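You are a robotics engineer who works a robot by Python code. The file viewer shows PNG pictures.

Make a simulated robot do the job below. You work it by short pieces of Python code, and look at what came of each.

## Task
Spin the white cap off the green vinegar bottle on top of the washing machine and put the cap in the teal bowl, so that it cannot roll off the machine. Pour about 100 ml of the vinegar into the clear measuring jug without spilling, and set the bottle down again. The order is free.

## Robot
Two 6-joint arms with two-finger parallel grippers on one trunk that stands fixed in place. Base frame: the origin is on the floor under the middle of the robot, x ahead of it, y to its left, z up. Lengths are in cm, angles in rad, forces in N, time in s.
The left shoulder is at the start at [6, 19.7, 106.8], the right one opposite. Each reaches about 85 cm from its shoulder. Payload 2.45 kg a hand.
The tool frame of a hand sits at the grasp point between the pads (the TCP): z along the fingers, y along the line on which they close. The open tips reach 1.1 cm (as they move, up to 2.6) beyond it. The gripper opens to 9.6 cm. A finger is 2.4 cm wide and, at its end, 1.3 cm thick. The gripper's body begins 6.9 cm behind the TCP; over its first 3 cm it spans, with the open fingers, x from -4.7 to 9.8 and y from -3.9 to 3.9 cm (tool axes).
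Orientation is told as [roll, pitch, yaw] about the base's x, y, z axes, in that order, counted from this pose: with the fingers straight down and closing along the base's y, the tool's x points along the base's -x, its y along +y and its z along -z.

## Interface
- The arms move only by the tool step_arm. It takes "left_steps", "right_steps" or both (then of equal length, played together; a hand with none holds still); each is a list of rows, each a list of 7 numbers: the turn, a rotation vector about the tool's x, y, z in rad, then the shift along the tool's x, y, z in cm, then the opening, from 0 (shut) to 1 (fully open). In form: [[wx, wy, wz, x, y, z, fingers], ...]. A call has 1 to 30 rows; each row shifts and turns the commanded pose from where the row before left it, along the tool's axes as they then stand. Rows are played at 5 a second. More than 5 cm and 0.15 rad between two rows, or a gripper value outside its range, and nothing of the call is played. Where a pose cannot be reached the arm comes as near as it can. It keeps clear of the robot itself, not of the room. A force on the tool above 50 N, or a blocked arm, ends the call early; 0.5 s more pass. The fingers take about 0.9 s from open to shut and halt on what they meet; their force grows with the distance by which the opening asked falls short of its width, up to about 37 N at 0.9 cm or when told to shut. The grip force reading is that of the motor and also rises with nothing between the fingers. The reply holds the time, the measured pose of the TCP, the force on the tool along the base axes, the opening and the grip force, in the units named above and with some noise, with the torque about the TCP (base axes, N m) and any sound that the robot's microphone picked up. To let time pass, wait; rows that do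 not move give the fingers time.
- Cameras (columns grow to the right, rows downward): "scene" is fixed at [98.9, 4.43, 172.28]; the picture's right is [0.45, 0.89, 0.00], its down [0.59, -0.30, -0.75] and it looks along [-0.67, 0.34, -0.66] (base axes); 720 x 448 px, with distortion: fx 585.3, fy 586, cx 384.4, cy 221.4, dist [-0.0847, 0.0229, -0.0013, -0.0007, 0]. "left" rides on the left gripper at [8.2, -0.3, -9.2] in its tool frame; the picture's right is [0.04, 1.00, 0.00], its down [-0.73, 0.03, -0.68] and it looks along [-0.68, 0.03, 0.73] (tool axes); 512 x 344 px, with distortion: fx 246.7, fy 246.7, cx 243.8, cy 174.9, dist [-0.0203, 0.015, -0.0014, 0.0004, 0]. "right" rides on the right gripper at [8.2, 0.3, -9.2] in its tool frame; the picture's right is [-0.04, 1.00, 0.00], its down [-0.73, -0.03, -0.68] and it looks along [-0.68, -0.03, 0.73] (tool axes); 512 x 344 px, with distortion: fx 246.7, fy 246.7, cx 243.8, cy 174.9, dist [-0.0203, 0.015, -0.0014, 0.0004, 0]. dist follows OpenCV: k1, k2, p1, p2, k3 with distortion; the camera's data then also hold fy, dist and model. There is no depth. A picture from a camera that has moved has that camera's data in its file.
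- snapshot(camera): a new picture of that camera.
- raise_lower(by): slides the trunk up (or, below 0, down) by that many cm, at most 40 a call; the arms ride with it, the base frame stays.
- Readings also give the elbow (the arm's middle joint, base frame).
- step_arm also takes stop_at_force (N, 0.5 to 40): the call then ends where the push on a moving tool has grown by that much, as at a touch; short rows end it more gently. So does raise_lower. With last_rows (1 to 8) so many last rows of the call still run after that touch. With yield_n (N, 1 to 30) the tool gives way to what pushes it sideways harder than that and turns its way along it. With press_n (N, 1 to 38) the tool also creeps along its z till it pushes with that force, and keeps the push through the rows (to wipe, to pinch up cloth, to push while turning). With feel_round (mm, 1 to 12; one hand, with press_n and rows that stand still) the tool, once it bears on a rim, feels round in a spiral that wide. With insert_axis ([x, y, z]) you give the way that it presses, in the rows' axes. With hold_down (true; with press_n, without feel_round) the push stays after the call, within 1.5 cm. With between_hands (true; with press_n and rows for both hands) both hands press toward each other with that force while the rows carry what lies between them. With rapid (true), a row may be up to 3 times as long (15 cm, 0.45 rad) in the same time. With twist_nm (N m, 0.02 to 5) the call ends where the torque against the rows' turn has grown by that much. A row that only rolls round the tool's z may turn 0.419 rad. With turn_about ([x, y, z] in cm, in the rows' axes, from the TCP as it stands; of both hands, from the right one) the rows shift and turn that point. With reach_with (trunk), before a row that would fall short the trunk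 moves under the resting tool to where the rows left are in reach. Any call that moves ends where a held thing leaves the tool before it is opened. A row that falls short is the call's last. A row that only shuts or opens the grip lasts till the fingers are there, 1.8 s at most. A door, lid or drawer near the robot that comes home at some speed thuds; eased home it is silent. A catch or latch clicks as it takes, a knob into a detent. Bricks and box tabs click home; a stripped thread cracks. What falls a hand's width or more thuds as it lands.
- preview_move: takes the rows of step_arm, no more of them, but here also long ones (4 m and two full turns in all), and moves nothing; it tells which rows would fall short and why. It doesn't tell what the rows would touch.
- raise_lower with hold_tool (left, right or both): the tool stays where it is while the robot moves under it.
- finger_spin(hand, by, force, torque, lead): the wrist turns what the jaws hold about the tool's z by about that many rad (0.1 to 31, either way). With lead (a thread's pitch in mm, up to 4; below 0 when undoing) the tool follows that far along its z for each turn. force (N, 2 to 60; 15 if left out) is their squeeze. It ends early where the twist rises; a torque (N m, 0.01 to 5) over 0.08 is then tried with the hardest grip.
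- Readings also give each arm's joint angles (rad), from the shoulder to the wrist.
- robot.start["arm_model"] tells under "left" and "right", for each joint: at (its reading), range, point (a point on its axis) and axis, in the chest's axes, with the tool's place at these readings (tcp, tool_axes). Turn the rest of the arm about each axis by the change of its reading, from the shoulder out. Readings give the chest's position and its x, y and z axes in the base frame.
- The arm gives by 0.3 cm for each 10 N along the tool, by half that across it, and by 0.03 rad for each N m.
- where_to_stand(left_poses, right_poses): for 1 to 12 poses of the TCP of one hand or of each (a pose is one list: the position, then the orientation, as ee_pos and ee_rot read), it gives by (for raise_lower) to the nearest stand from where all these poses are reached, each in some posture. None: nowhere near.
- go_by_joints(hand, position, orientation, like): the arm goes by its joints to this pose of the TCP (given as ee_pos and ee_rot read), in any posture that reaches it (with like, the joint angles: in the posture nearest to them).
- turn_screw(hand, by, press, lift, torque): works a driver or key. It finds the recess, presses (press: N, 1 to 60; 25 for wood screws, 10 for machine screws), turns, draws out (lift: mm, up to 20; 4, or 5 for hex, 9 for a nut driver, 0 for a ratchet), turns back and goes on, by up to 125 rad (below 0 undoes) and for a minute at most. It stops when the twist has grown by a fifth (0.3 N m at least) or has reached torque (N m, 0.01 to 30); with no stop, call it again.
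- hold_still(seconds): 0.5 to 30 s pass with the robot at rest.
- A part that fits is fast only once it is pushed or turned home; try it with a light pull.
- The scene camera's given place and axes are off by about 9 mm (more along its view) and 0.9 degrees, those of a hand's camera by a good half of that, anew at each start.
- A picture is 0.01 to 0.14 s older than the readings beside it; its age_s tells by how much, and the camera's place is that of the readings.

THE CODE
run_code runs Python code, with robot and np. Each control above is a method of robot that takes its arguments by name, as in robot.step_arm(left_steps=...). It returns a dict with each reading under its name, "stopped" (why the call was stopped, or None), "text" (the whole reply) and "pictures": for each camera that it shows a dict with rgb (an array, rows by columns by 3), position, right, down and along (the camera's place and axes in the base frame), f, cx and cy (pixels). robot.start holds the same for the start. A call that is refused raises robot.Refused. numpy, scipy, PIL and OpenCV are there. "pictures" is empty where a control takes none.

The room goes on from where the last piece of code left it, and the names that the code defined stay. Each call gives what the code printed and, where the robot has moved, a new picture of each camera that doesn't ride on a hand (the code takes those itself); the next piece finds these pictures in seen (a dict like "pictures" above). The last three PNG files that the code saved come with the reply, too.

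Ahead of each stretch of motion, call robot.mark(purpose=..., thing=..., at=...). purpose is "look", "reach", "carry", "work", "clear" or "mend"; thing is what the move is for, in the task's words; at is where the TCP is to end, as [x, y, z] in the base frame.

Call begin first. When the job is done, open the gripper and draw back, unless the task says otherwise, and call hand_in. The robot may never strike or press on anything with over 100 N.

Request:
begin()

```text
The code runs in /workdir/runs/start0.
time_s: 0.0
left_ee_pos: [29.3, 32.62, 128.8]
left_ee_rot: [-0.004, 0.0, 0.001]
left_wrist_force: [-0.7, 0.7, 0.8]
left_ft_torque: [-0.01, 0.02, 0.01]
left_grip_width: 9.6
left_grip_force: 0.0
left_joint angles: [-0.127, -0.182, 0.0, 1.431, -0.368, 1.915, 0.007]
left_elbow: [3.22, 31.45, 138.35]
right_ee_pos: [43.62, 5.11, 124.19]
right_ee_rot: [0.0, -0.001, 0.0]
right_wrist_force: [-0.2, -0.3, -1.1]
right_ft_torque: [0.01, 0.02, -0.01]
right_grip_width: 9.6
right_grip_force: 0.0
right_joint angles: [-0.777, 0.703, 0.0, 0.798, -0.26, 1.88, 0.728]
right_elbow: [23.42, -11.67, 134.56]
trunk travel left (down, up): [-54.3, 4.7]
chest position: [0.12, 0.14, 106.7]
chest axes: [[1.0, -0.0002, -0.0004], [0.0002, 1.0, 0.0], [0.0004, 0.0, 1.0]]
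at 0 s; pictures: scene
```

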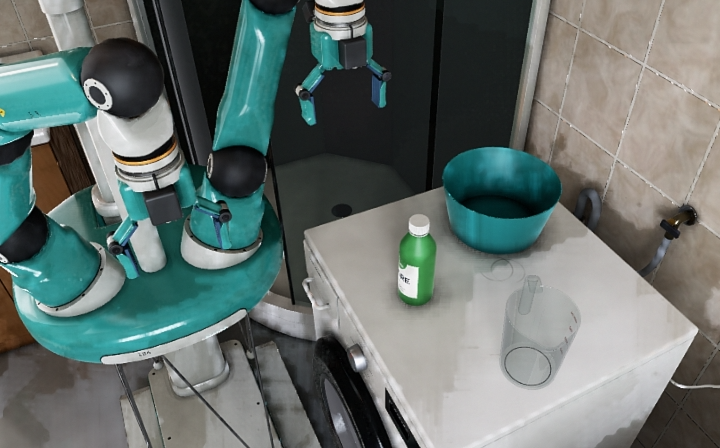

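```python
import json
from PIL import Image
print({k:(v if k not in('pictures',) else list(v)) for k,v in robot.start.items()})
P={}
for c in ['scene','left','right']:
    r=robot.snapshot(camera=c)
    p=r['pictures'][c]; P[c]=p
    print(c,{k:v for k,v in p.items() if k!='rgb'})
Image.fromarray(P['scene']['rgb']).crop((380,130,720,420)).resize((1360,1160),Image.LANCZOS).save('s.png')
Image.fromarray(P['left']['rgb']).resize((1024,688),Image.LANCZOS).save('l.png')
Image.fromarray(P['right']['rgb']).resize((1024,688),Image.LANCZOS).save('r.png')
```

```text
{'stopped': None, 'text': 'time_s: 0.0\nleft_ee_pos: [29.3, 32.62, 128.8]\nleft_ee_rot: [-0.004, 0.0, 0.001]\nleft_wrist_force: [-0.7, 0.7, 0.8]\nleft_ft_torque: [-0.01, 0.02, 0.01]\nleft_grip_width: 9.6\nleft_grip_force: 0.0\nleft_joint angles: [-0.127, -0.182, 0.0, 1.431, -0.368, 1.915, 0.007]\nleft_elbow: [3.22, 31.45, 138.35]\nright_ee_pos: [43.62, 5.11, 124.19]\nright_ee_rot: [0.0, -0.001, 0.0]\nright_wrist_force: [-0.2, -0.3, -1.1]\nright_ft_torque: [0.01, 0.02, -0.01]\nright_grip_width: 9.6\nright_grip_force: 0.0\nright_joint angles: [-0.777, 0.703, 0.0, 0.798, -0.26, 1.88, 0.728]\nright_elbow: [23.42, -11.67, 134.56]\ntrunk travel left (down, up): [-54.3, 4.7]\nchest position: [0.12, 0.14, 106.7]\nchest axes: [[1.0, -0.0002, -0.0004], [0.0002, 1.0, 0.0], [0.0004, 0.0, 1.0]]', 'time_s': 0.0, 'left_ee_pos': [29.3, 32.62, 128.8], 'left_ee_rot': [-0.004, 0.0, 0.001], 'left_wrist_force': [-0.7, 0.7, 0.8], 'left_ft_torque': [-0.01, 0.02, 0.01], 'left_grip_width': 9.6, 'left_grip_force': 0.0, 'left_joint angles': [-0.127, -0.182, 0.0, 1.431, -0.368, 1.915, 0.007], 'left_elbow': [3.22, 31.45, 138.35], 'right_ee_pos': [43.62, 5.11, 124.19], 'right_ee_rot': [0.0, -0.001, 0.0], 'right_wrist_force': [-0.2, -0.3, -1.1], 'right_ft_torque':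 [0.01, 0.02, -0.01], 'right_grip_width': 9.6, 'right_grip_force': 0.0, 'right_joint angles': [-0.777, 0.703, 0.0, 0.798, -0.26, 1.88, 0.728], 'right_elbow': [23.42, -11.67, 134.56], 'trunk travel left (down, up)': [-54.3, 4.7], 'chest position': [0.12, 0.14, 106.7], 'chest axes': [[1.0, -0.0002, -0.0004], [0.0002, 1.0, 0.0], [0.0004, 0.0, 1.0]], 'pictures': ['scene', 'right', 'left'], 'arm_model': {'left': {'at': [-0.12741, -0.18186, 0.0, 1.43065, -0.36879, 1.91532, 0.00628], 'range': [[-2.25147, 2.25147], [-1.46608, 2.05949], [0.0, 0.0], [0.03491, 2.56563], [-2.86234, 2.86234], [-2.00713, 2.00713], [-3.00197, 3.00197]], 'point': [[5.96, 14.29, -14.7], [5.96, 19.72, 0.15], [4.15, 23.32, 9.35], [3.4, 31.53, 31.57], [10.87, 32.78, 37.78], [29.12, 32.69, 44.36], [29.13, 32.68, 37.36]], 'axis': [[-0.0004, 0.3429, 0.9394], [0.1273, 0.9318, -0.34], [0.0, 0.0, 0.0], [0.1273, 0.9318, -0.34], [-0.9408, 0.0048, -0.339], [0.0054, 1.0, -0.001], [-0.0013, 0.001, 1.0]], 'slides': [False, False, False, False, False, False, False], 'tcp': [29.15, 32.66, 22.2], 'tool_axes': [[-1.0, -0.0009, -0.0013], [-0.0009, 1.0, -0.001], [0.0013, -0.001, -1.0]]}, 'right': {'at': [-0.77632, 0.70319, 0.0, 0.79814, -0.25953, 1.88059, 0.7271], 'range': [[-2.25147, 2.25147], [-1.46608, 2.05949], [0.0, 0.0], [0.03491, 2.56563], [-2.86234, 2.86234], [-2.00713, 2.00713], [-3.00197, 3.00197]], 'point': [[5.96, -14.3, -14.7], [5.96, -19.72, 0.15], [10.59, -18.08, 8.91], [23.32, -11.66, 27.84], [29.64, -7.27, 33.9], [43.44, 5.01, 39.82], [43.45, 5.01, 32.82]], 'axis': [[0.0004, 0.3429, -0.9394], [-0.7008, 0.6702, 0.2444], [0.0, 0.0, 0.0], [-0.7008, 0.6702, 0.2444], [0.7116, 0.6328, 0.3053], [-0.6645, 0.7473, 0.0001], [0.0003, 0.0004, -1.0]], 'slides': [False, False, False, False, False, False, False], 'tcp': [43.45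, 5.01, 17.66], 'tool_axes': [[-1.0, 0.0003, -0.0003], [0.0003, 1.0, 0.0003], [0.0003, 0.0004, -1.0]]}}}
scene {'position': array([ 98.9 ,   4.43, 172.28]), 'right': array([0.4497, 0.8932, 0.    ]), 'down': array([ 0.5872, -0.2957, -0.7535]), 'along': array([-0.673 ,  0.3389, -0.6575]), 'f': 585.3, 'cx': 384.4, 'cy': 221.4, 'fy': 586.0, 'dist': array([-0.0847,  0.0229, -0.0013, -0.0007,  0.    ]), 'model': 'radial', 'age_s': 0.12}
left {'position': array([ 21.  ,  32.4 , 137.81]), 'right': array([-0.0404,  0.9992, -0.0017]), 'down': array([0.7329, 0.0308, 0.6796]), 'along': array([ 0.6792,  0.0263, -0.7335]), 'f': 246.7, 'cx': 243.8, 'cy': 174.9, 'fy': 246.7, 'dist': array([-0.0203,  0.015 , -0.0014,  0.0004,  0.    ]), 'model': 'radial', 'age_s': 0.114}
right {'position': array([ 35.42,   5.38, 133.51]), 'right': array([4.030e-02, 9.992e-01, 4.000e-04]), 'down': array([ 0.734 , -0.0298,  0.6785]), 'along': array([ 0.6779, -0.0271, -0.7346]), 'f': 246.7, 'cx': 243.8, 'cy': 174.9, 'fy': 246.7, 'dist': array([-0.0203,  0.015 , -0.0014,  0.0004,  0.    ]), 'model': 'radial', 'age_s': 0.092}
at 0 s; pictures: s.png, l.png, r.png
```

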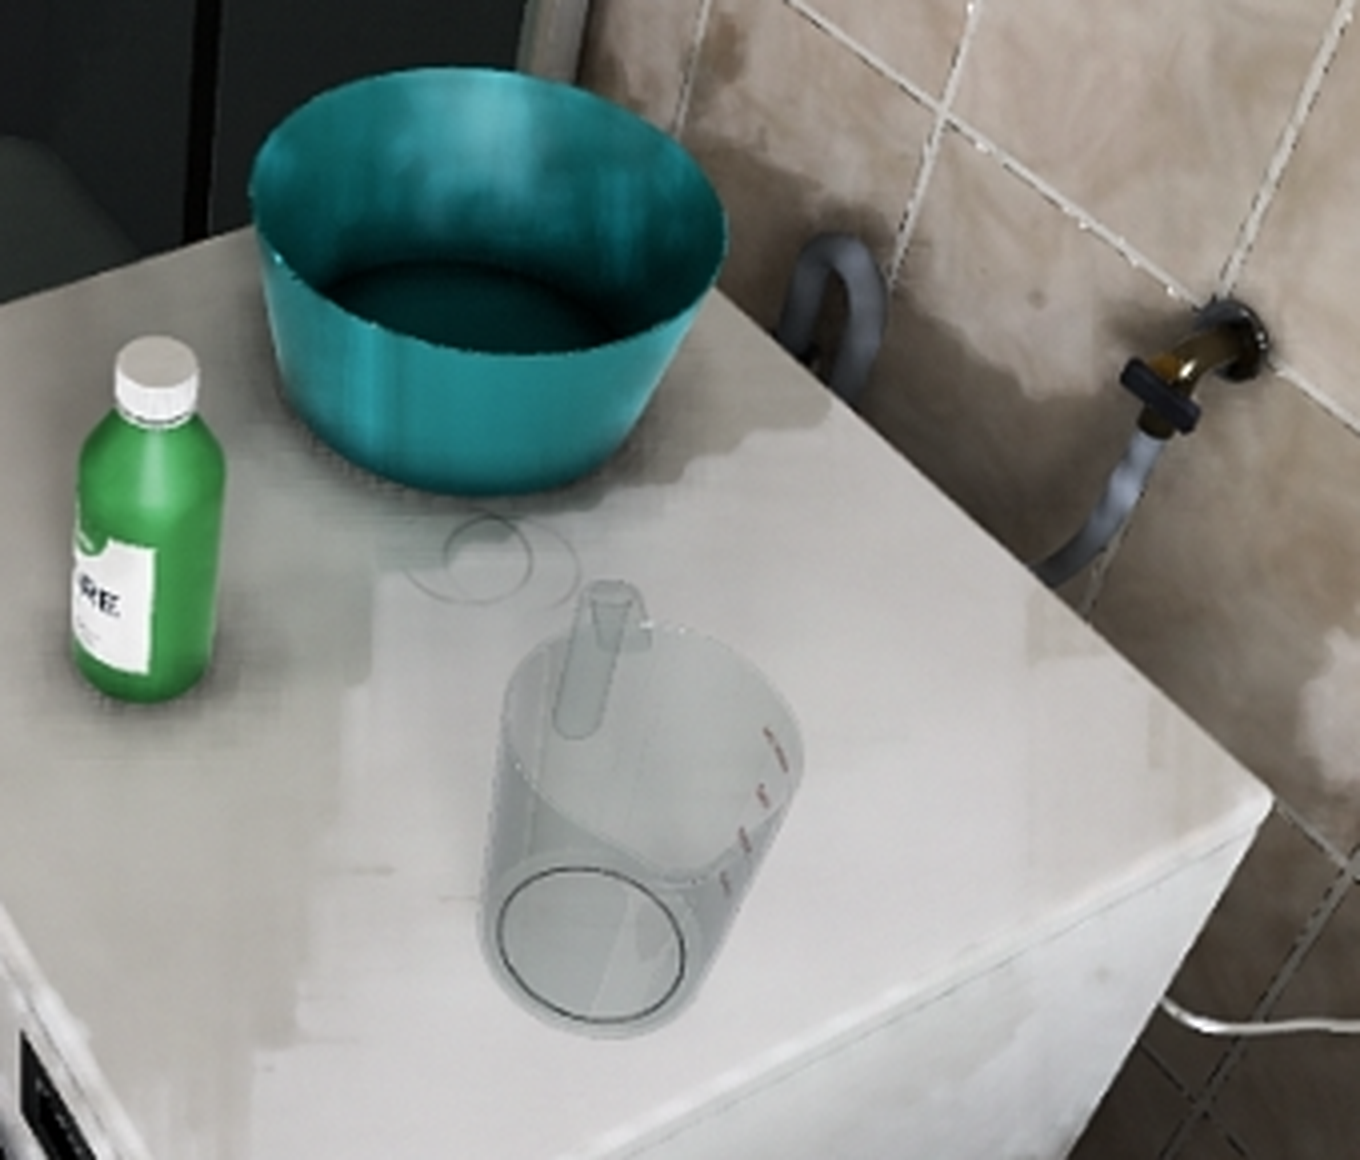

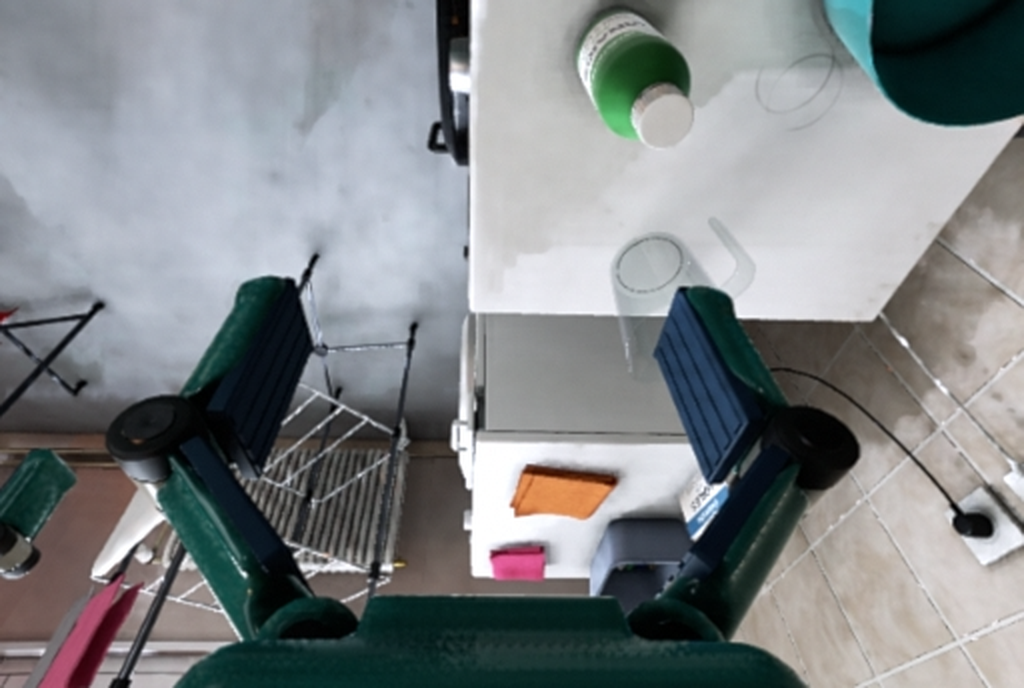

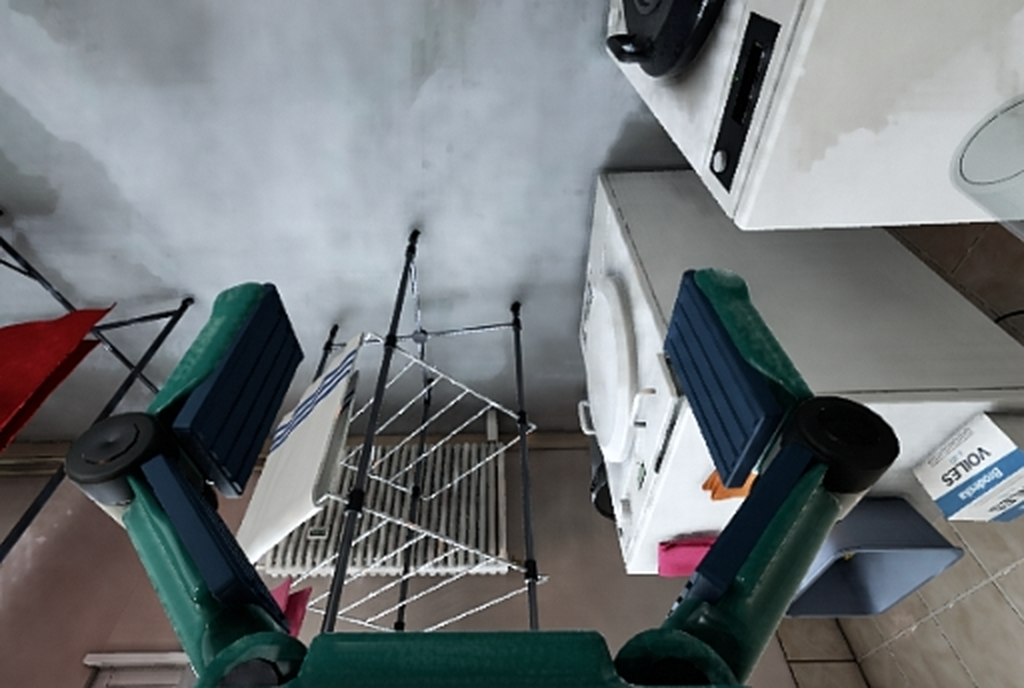

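```python
import cv2
from scipy.spatial.transform import Rotation as Rot
from PIL import ImageDraw
def KD(p): return np.array([[p['f'],0,p['cx']],[0,p.get('fy',p['f']),p['cy']],[0,0,1.]]),np.array(p['dist'],float)
def Rc(p): return np.array([p['right'],p['down'],p['along']],float)
def ray(p,u,v):
    K,D=KD(p); n=cv2.undistortPoints(np.array([[[u,v]]],float),K,D)[0,0]
    d=Rc(p).T@np.array([n[0],n[1],1]); return np.array(p['position'],float),d/np.linalg.norm(d)
def proj(p,X):
    K,D=KD(p); X=np.atleast_2d(np.array(X,float)); Y=(X-p['position'])@Rc(p).T
    return cv2.projectPoints(Y,np.zeros(3),np.zeros(3),K,D)[0][:,0]
def onz(p,u,v,z):
    o,d=ray(p,u,v); return o+d*(z-o[2])/d[2]
def tri(*obs):
    A=np.zeros((3,3));b=np.zeros(3);L=[]
    for p,u,v in obs:
        o,d=ray(p,u,v);M=np.eye(3)-np.outer(d,d);A+=M;b+=M@o;L.append((o,M))
    X=np.linalg.solve(A,b);return X,[round(np.linalg.norm(M@(X-o)),2) for o,M in L]
def zoom(p,box,s,name,grid=10,pts=None,enh=False):
    rgb=p['rgb'] if isinstance(p,dict) else p
    im=Image.fromarray(rgb).crop(box)
    if enh:
        a=np.array(im).astype(float); lo,hi=np.percentile(a,[1,99.5]); im=Image.fromarray(np.clip((a-lo)/(hi-lo)*255,0,255).astype('uint8'))
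    im=im.resize(((box[2]-box[0])*s,(box[3]-box[1])*s),Image.BICUBIC)
    d=ImageDraw.Draw(im)
    if grid:
        for u in range((box[0]//grid+1)*grid,box[2],grid):
            x=(u-box[0]+.5)*s; d.line([x,0,x,8],fill='red'); d.text((x+2,8),str(u),fill='red')
        for v in range((box[1]//grid+1)*grid,box[3],grid):
            y=(v-box[1]+.5)*s; d.line([0,y,8,y],fill='red'); d.text((10,y-5),str(v),fill='red')
    if pts is not None:
        for u,v in pts:
            x=(u-box[0]+.5)*s;y=(v-box[1]+.5)*s; d.ellipse([x-1.5,y-1.5,x+1.5,y+1.5],fill='magenta')
    im.save(name)
S0=P['scene'];L0=P['left'];R0=P['right']
zoom(S0,(380,200,460,320),9,'a.png')
zoom(L0,(270,0,400,200),6,'b.png',enh=True)
zoom(S0,(485,260,600,400),8,'c.png',enh=True)
print(tri((S0,419.3,220.3),(L0,333,60)))
print(tri((S0,527.5,366),(L0,325,131.5)))
print(tri((S0,697.5,329),(L0,440,159)))
```

```text
(array([ 31.51333967,  44.90312084, 103.89264357]), [np.float64(0.41), np.float64(0.41)])
(array([55.32414562, 55.07592972, 83.45681664]), [np.float64(0.35), np.float64(0.35)])
(array([63.67736606, 91.08749644, 82.5425797 ]), [np.float64(0.14), np.float64(0.14)])
at 0 s; pictures: a.png, b.png, c.png
```

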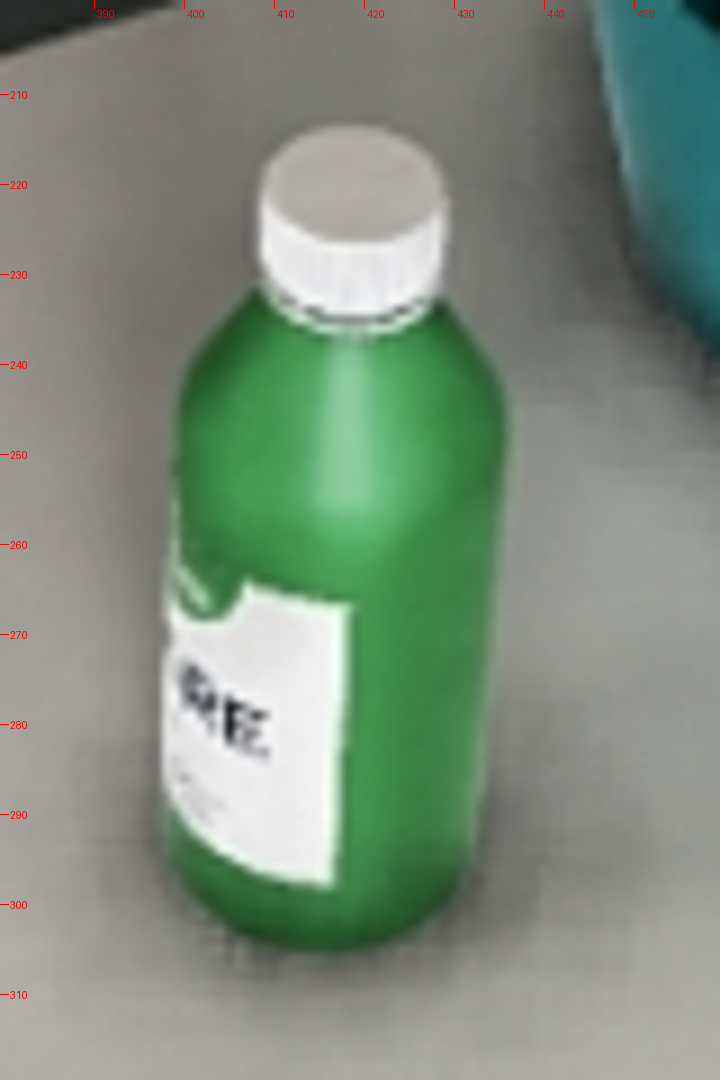

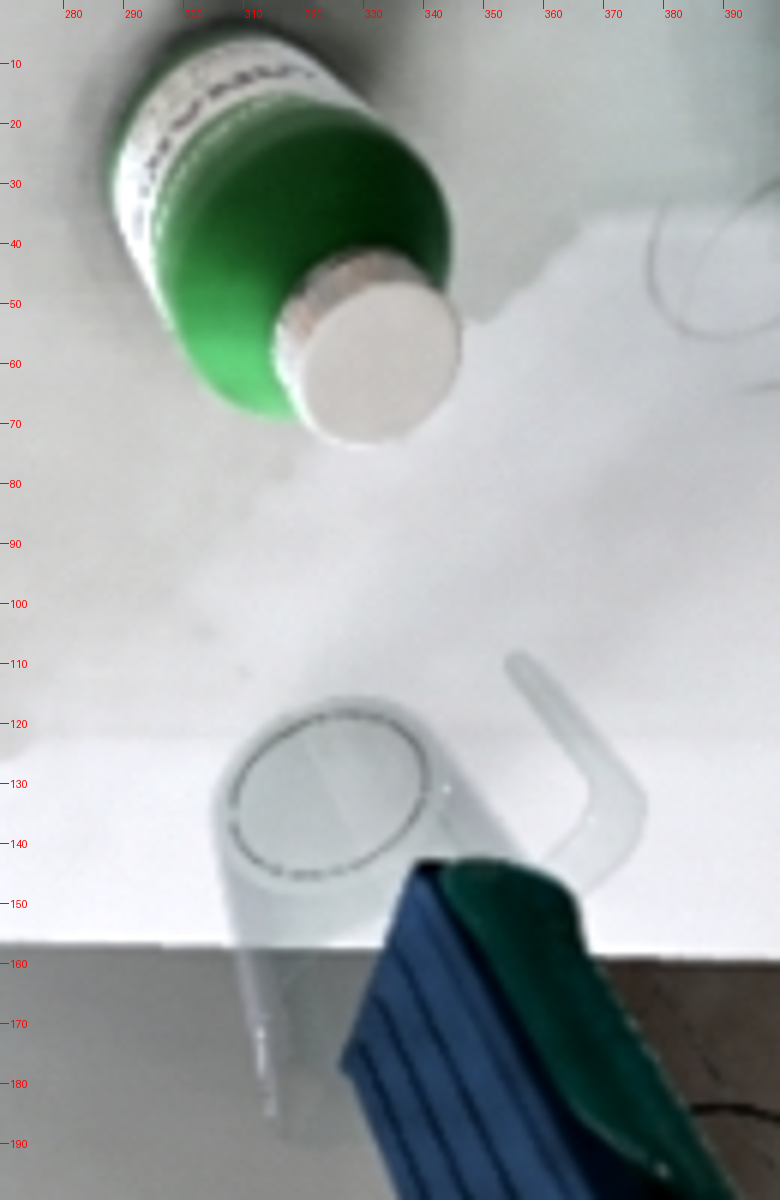

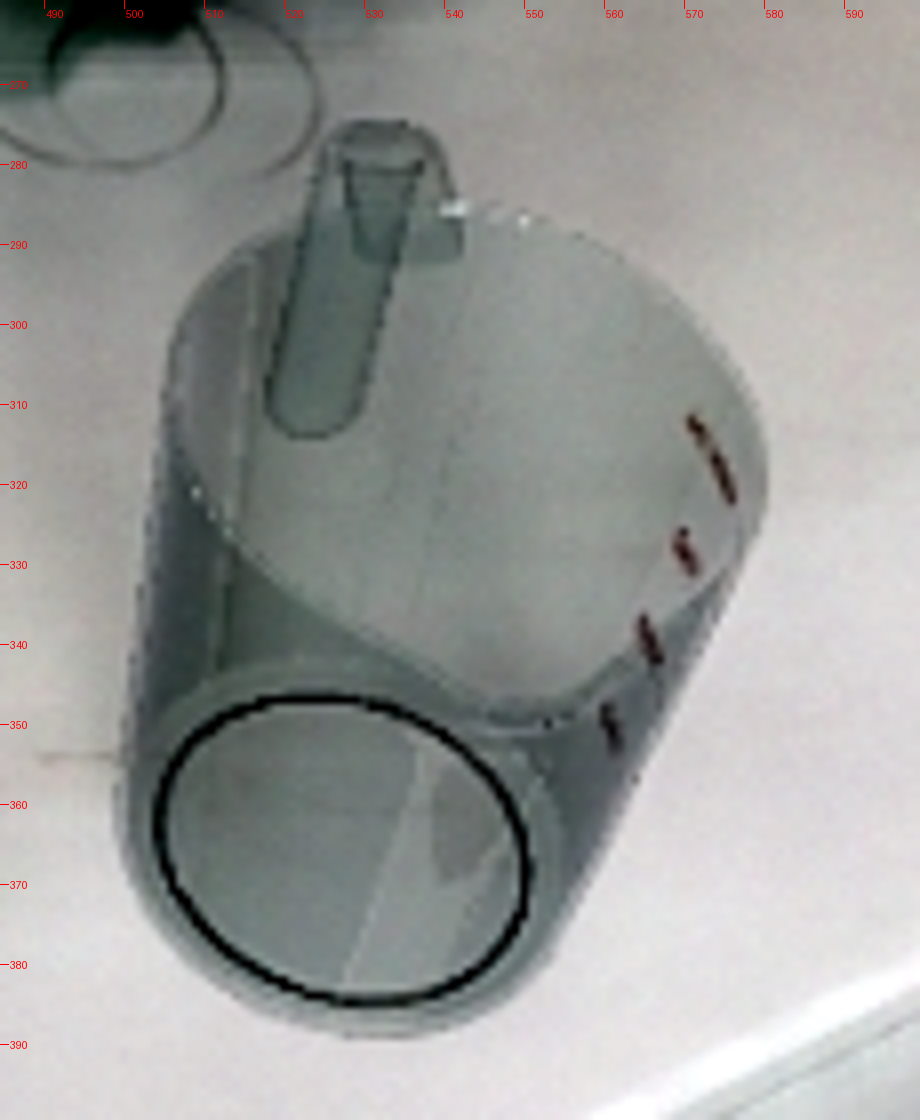

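```python
import time,datetime
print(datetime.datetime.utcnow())
def avg(c,n=8):
    ps=[robot.snapshot(camera=c)['pictures'][c] for i in range(n)]
    p=dict(ps[-1]); p['f32']=np.mean([q['rgb'].astype(float) for q in ps],0); p['rgb']=np.clip(p['f32']+.5,0,255).astype('uint8')
    for k in ['position','right','down','along']: p[k]=np.mean([q[k] for q in ps],0)
    return p
S0=avg('scene');L0=avg('left');R0=avg('right')
print(L0['position'],L0['along'],R0['position'],R0['along'])
zoom(S0,(280,130,720,448),3,'a.png',grid=20)
zoom(S0,(80,0,420,300),4,'b.png',grid=20)
zoom(L0,(200,0,512,300),4,'c.png',grid=20)
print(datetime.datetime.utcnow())
```

```text
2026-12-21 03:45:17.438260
[ 21.    32.4  137.81] [ 0.6792  0.0263 -0.7335] [ 35.42   5.38 133.51] [ 0.6779 -0.0271 -0.7346]
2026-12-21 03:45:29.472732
at 0 s; pictures: a.png, b.png, c.png
```

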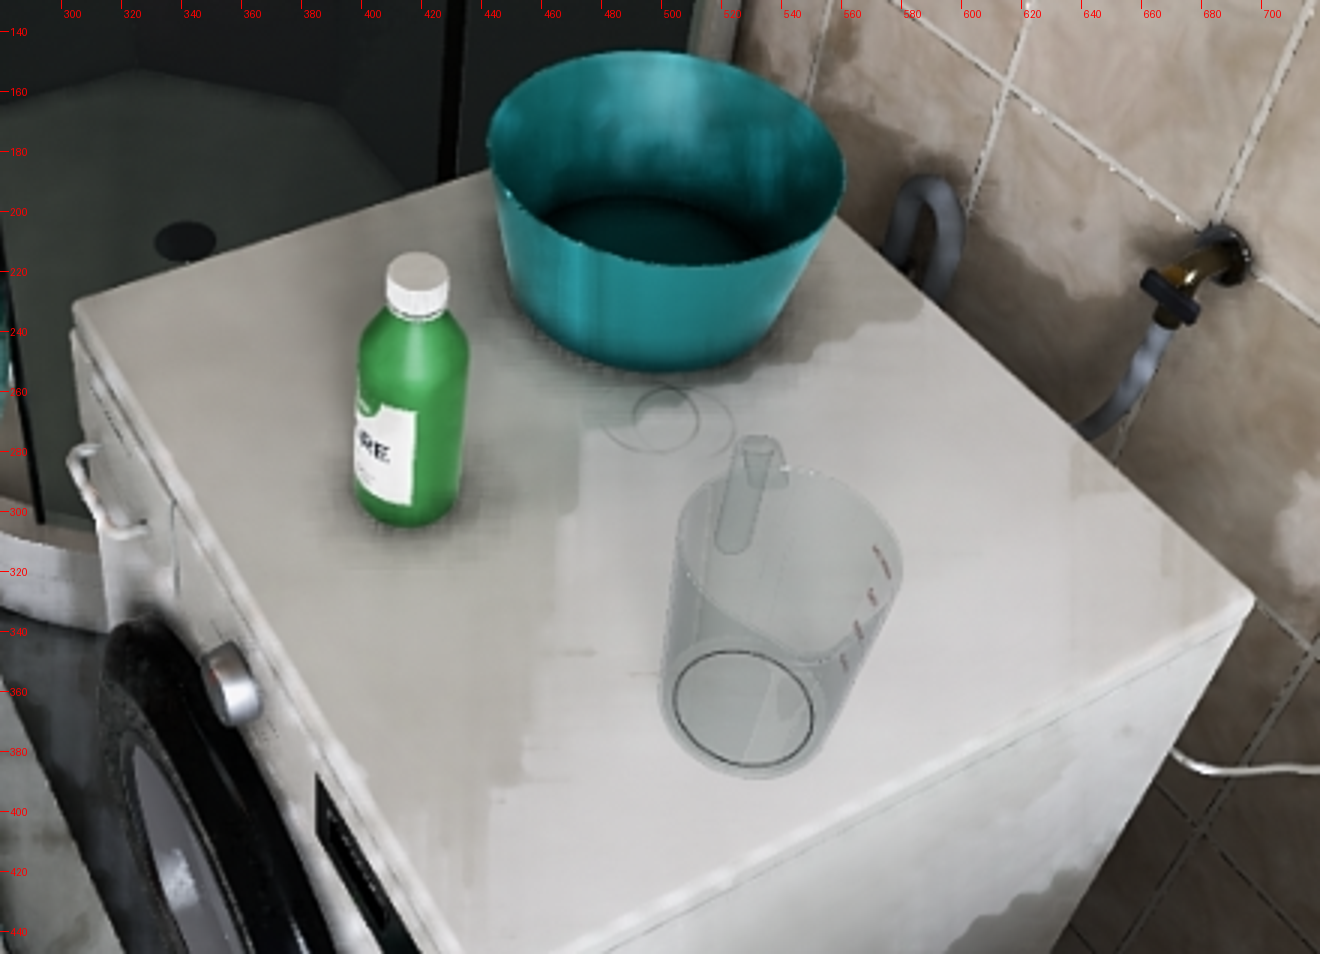

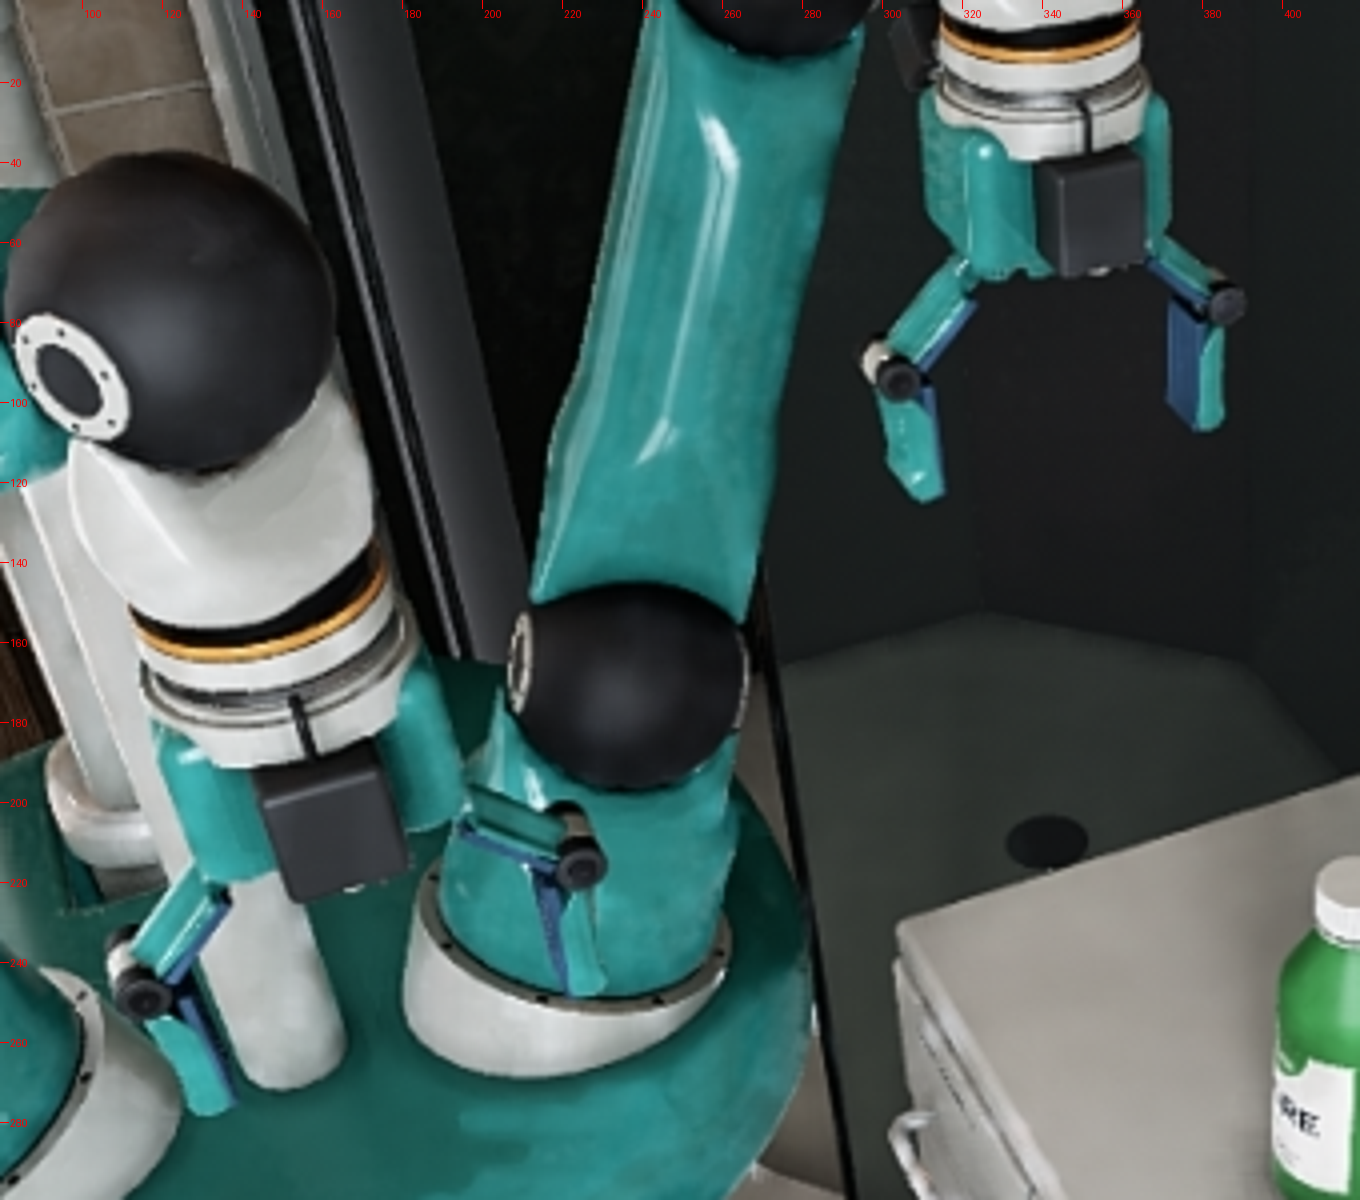

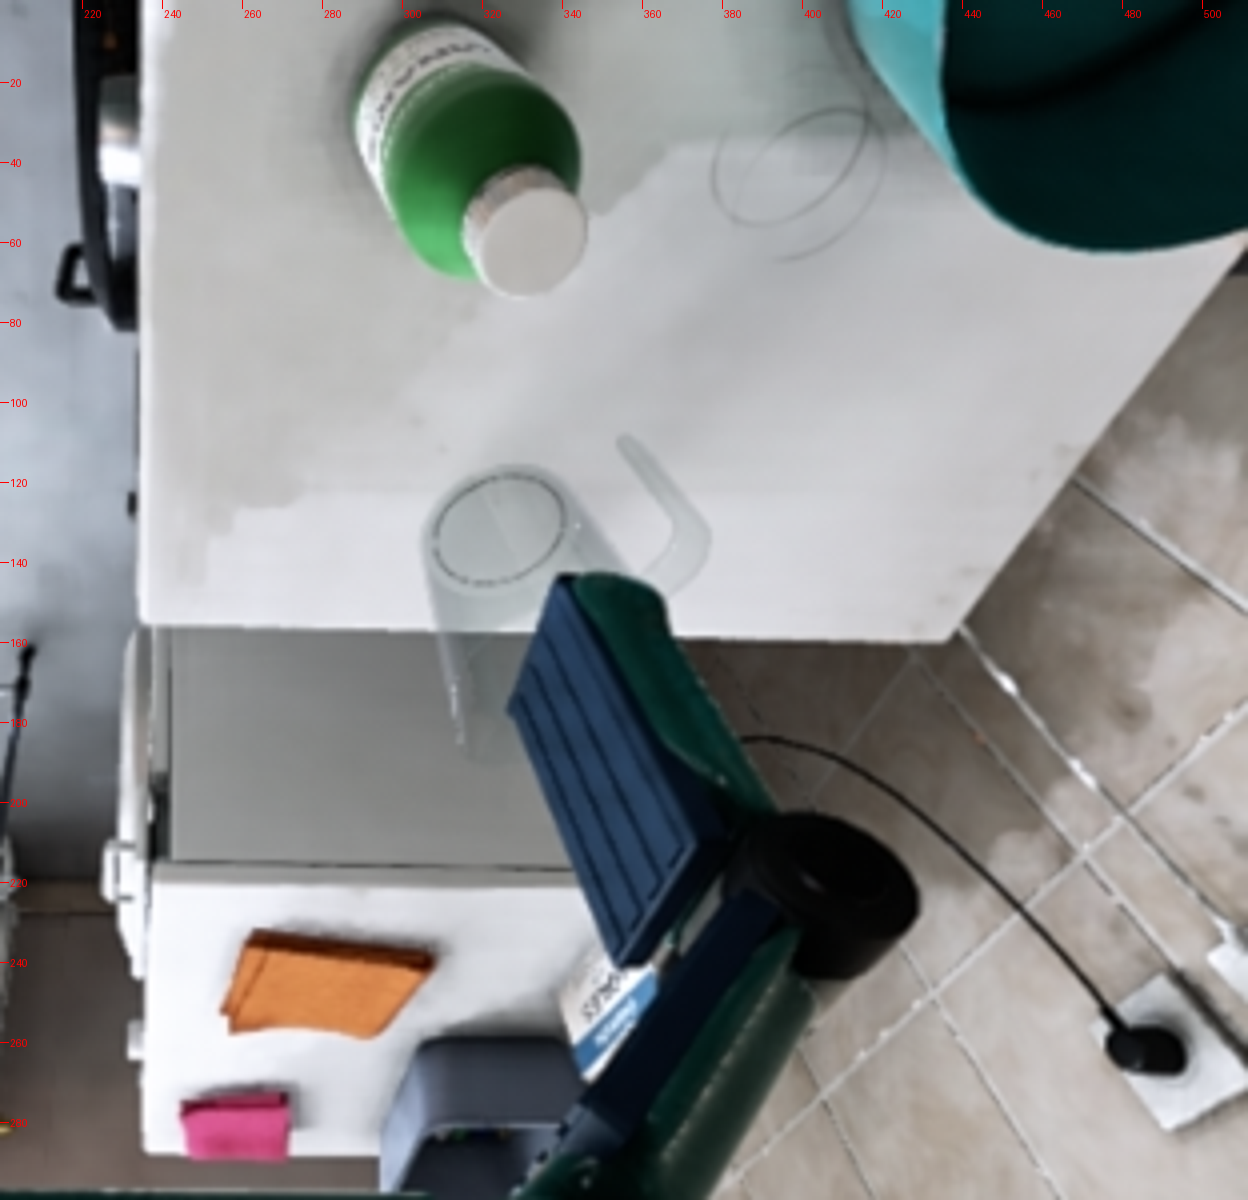

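```python
np.set_printoptions(precision=2,suppress=True,linewidth=160)
print('cap',tri((S0,418.5,219.7),(L0,332.5,59.8)))
print('corner back',tri((S0,697.8,329),(L0,436,159.6)))
print('corner front',tri((R0,369,114),(L0,234.5,155.3)))
print('jug',tri((S0,527.3,365.5),(L0,324.3,131.7),(R0,511,66)))
for z in (83,84,85):
    print(z,onz(S0,304,230,z),onz(S0,697.8,329,z),onz(L0,436,159.6,z),onz(L0,234.5,155.3,z),onz(R0,369,114,z))
for nm,h in(('L',[29.3,32.62,128.8]),('R',[43.62,5.11,124.19])):
    print(nm,proj(S0,[np.array(h)+[dx,dy,-1.1] for dx in(1.2,-1.2) for dy in(-4.8,4.8)]))
for nm,h,p in(('L',[29.3,32.62,128.8],L0),('R',[43.62,5.11,124.19],R0)):
    print(nm,proj(p,[np.array(h)+[dx,dy,-1.1] for dx in(1.2,-1.2) for dy in(-4.8,4.8)]))
zoom(R0,(290,0,512,240),5,'a.png',grid=10)
zoom(L0,(40,110,200,270),7,'b.png',grid=10)
zoom(R0,(30,110,190,270),7,'c.png',grid=10)
```

```text
cap (array([ 31.45,  44.78, 104.04]), [np.float64(0.4), np.float64(0.4)])
corner back (array([63.93, 90.34, 82.81]), [np.float64(0.53), np.float64(0.53)])
corner front (array([62.96, 31.53, 85.05]), [np.float64(0.2), np.float64(0.2)])
jug (array([54.92, 55.13, 84.17]), [np.float64(0.57), np.float64(0.82), np.float64(1.02)])
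83 [ 1.93 32.7  83.  ] [63.84 90.9  83.  ] [63.52 89.38 83.  ] [64.33 31.44 83.  ] [64.36 32.77 83.  ]
84 [ 3.01 32.38 84.  ] [64.23 89.93 84.  ] [62.74 88.34 84.  ] [63.54 31.46 84.  ] [63.78 32.23 84.  ]
85 [ 4.1  32.06 85.  ] [64.62 88.96 85.  ] [61.97 87.3  85.  ] [62.75 31.47 85.  ] [63.21 31.68 85.  ]
L [[315.22 126.7 ]
 [375.66 111.06]
 [309.15 118.85]
 [368.68 103.78]]
R [[144.46 277.24]
 [224.32 251.77]
 [141.05 264.13]
 [219.24 239.71]]
L [[155.35 173.97]
 [325.59 179.2 ]
 [145.47 138.14]
 [338.26 144.75]]
R [[162.29 174.53]
 [330.6  169.45]
 [149.87 139.9 ]
 [340.13 133.4 ]]
at 0 s; pictures: a.png, b.png, c.png
```

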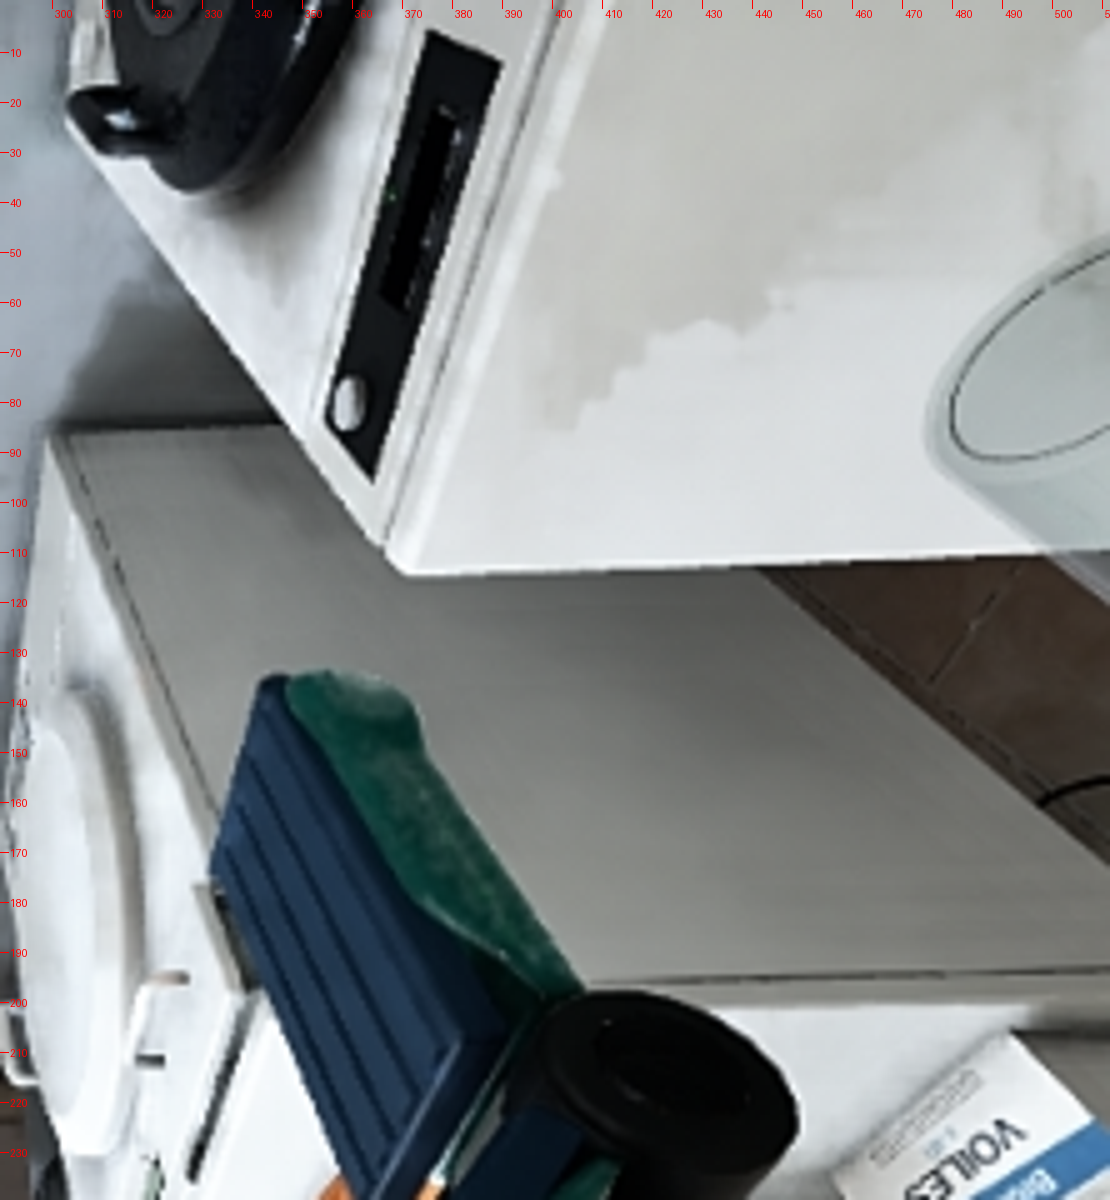

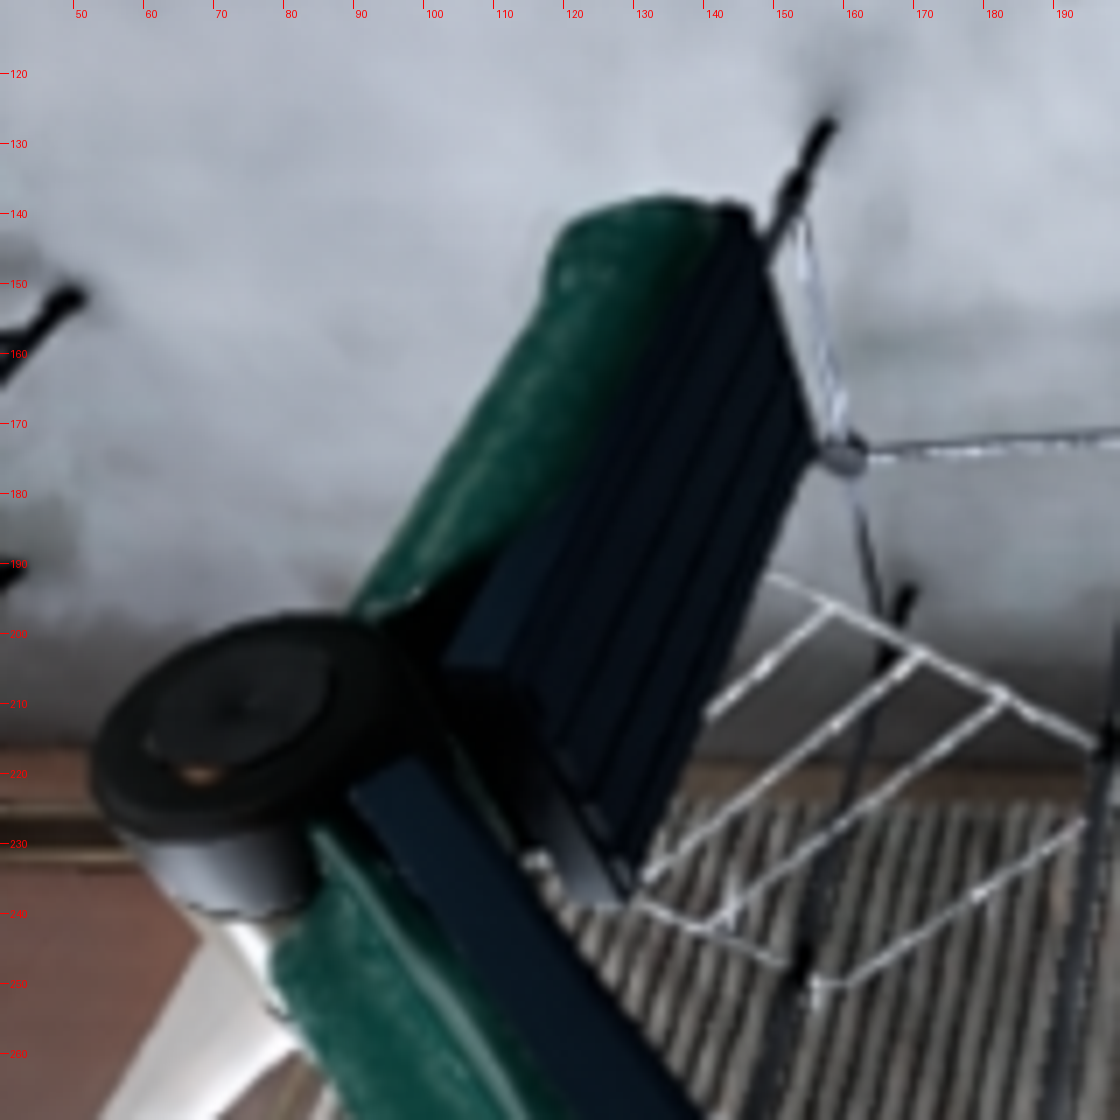

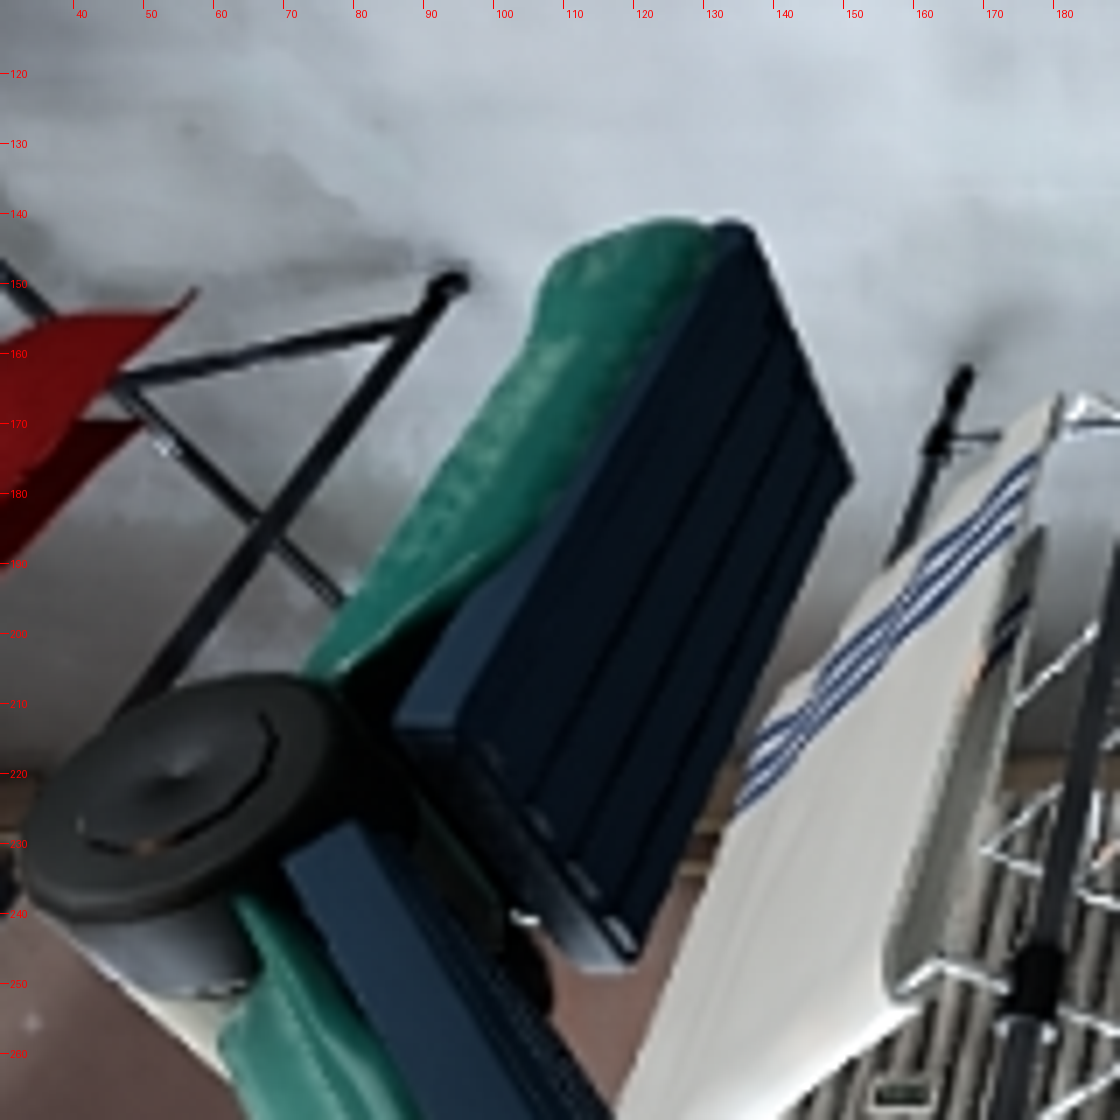

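```python
from scipy.optimize import least_squares
from scipy.ndimage import map_coordinates, gaussian_filter
R_ref=np.diag([-1.,1,-1])
def Rtool(rpy): return Rot.from_euler('xyz',rpy).as_matrix()@R_ref
def rpy_of(R): return Rot.from_matrix(R@R_ref).as_euler('xyz')
def corr(p,c):
    q=dict(p); R=Rc(p); q['position']=np.array(p['position'])+R.T@c[3:6]
    R2=Rot.from_rotvec(c[:3]).as_matrix()@R; q['right'],q['down'],q['along']=R2; return q
def circ(c,r,n=48,a0=0,a1=2*np.pi):
    t=np.linspace(a0,a1,n,endpoint=False); return np.c_[c[0]+r*np.cos(t),c[1]+r*np.sin(t),np.full(n,c[2])]
def snap_pts(p,uv,nrm,w=3,mode='edge',ch=None):
    im=p['f32'] if 'f32' in p else p['rgb'].astype(float); out=[]
    s=np.linspace(-w,w,int(8*w)+1)
    for a,n in zip(uv,nrm):
        q=a+np.outer(s,n)
        if q[:,0].min()<0 or q[:,1].min()<0 or q[:,0].max()>im.shape[1]-1 or q[:,1].max()>im.shape[0]-1: continue
        v=np.stack([map_coordinates(im[...,k],[q[:,1],q[:,0]],order=1) for k in range(3)],1)
        v=gaussian_filter(v,(2,0),mode='nearest')
        g=np.linalg.norm(np.gradient(v,axis=0),axis=1) if mode=='edge' else -v.mean(1)
        i=np.argmax(g)
        if 1<i<len(s)-2: out.append(q[i])
    return np.array(out)
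def snap_curve(p,X,**k):
    uv=proj(p,X); t=np.gradient(uv,axis=0); t/=np.linalg.norm(t,axis=1)[:,None]; return snap_pts(p,uv,np.c_[-t[:,1],t[:,0]],**k)
def snap_line(p,a,b,n=12,**k):
    a=np.array(a,float);b=np.array(b,float);t=(b-a)/np.linalg.norm(b-a)
    return snap_pts(p,np.linspace(a,b,n),np.tile([-t[1],t[0]],(n,1)),**k)
# jug base ring
ringS=snap_curve(S0,circ(onz(S0,527.3,365.5,85),4.15,32),mode='dark',w=3)
ringL=snap_curve(L0,circ(onz(L0,324.3,131.7,85),4.15,32),mode='dark',w=3)
cR=onz(R0,479.5,82,85)+[-.6,4.1,0]
ringR=snap_curve(R0,circ(cR,4.15,48),mode='dark',w=4)
bowlS=snap_curve(S0,circ(onz(S0,501,180,96),12,48),w=5)
zoom(S0,(380,130,600,400),4,'a.png',pts=np.r_[ringS,bowlS])
zoom(L0,(280,100,360,160),8,'b.png',pts=ringL)
zoom(R0,(450,30,512,110),8,'c.png',pts=ringR)
```

```text
at 0 s; pictures: a.png, b.png, c.png
```

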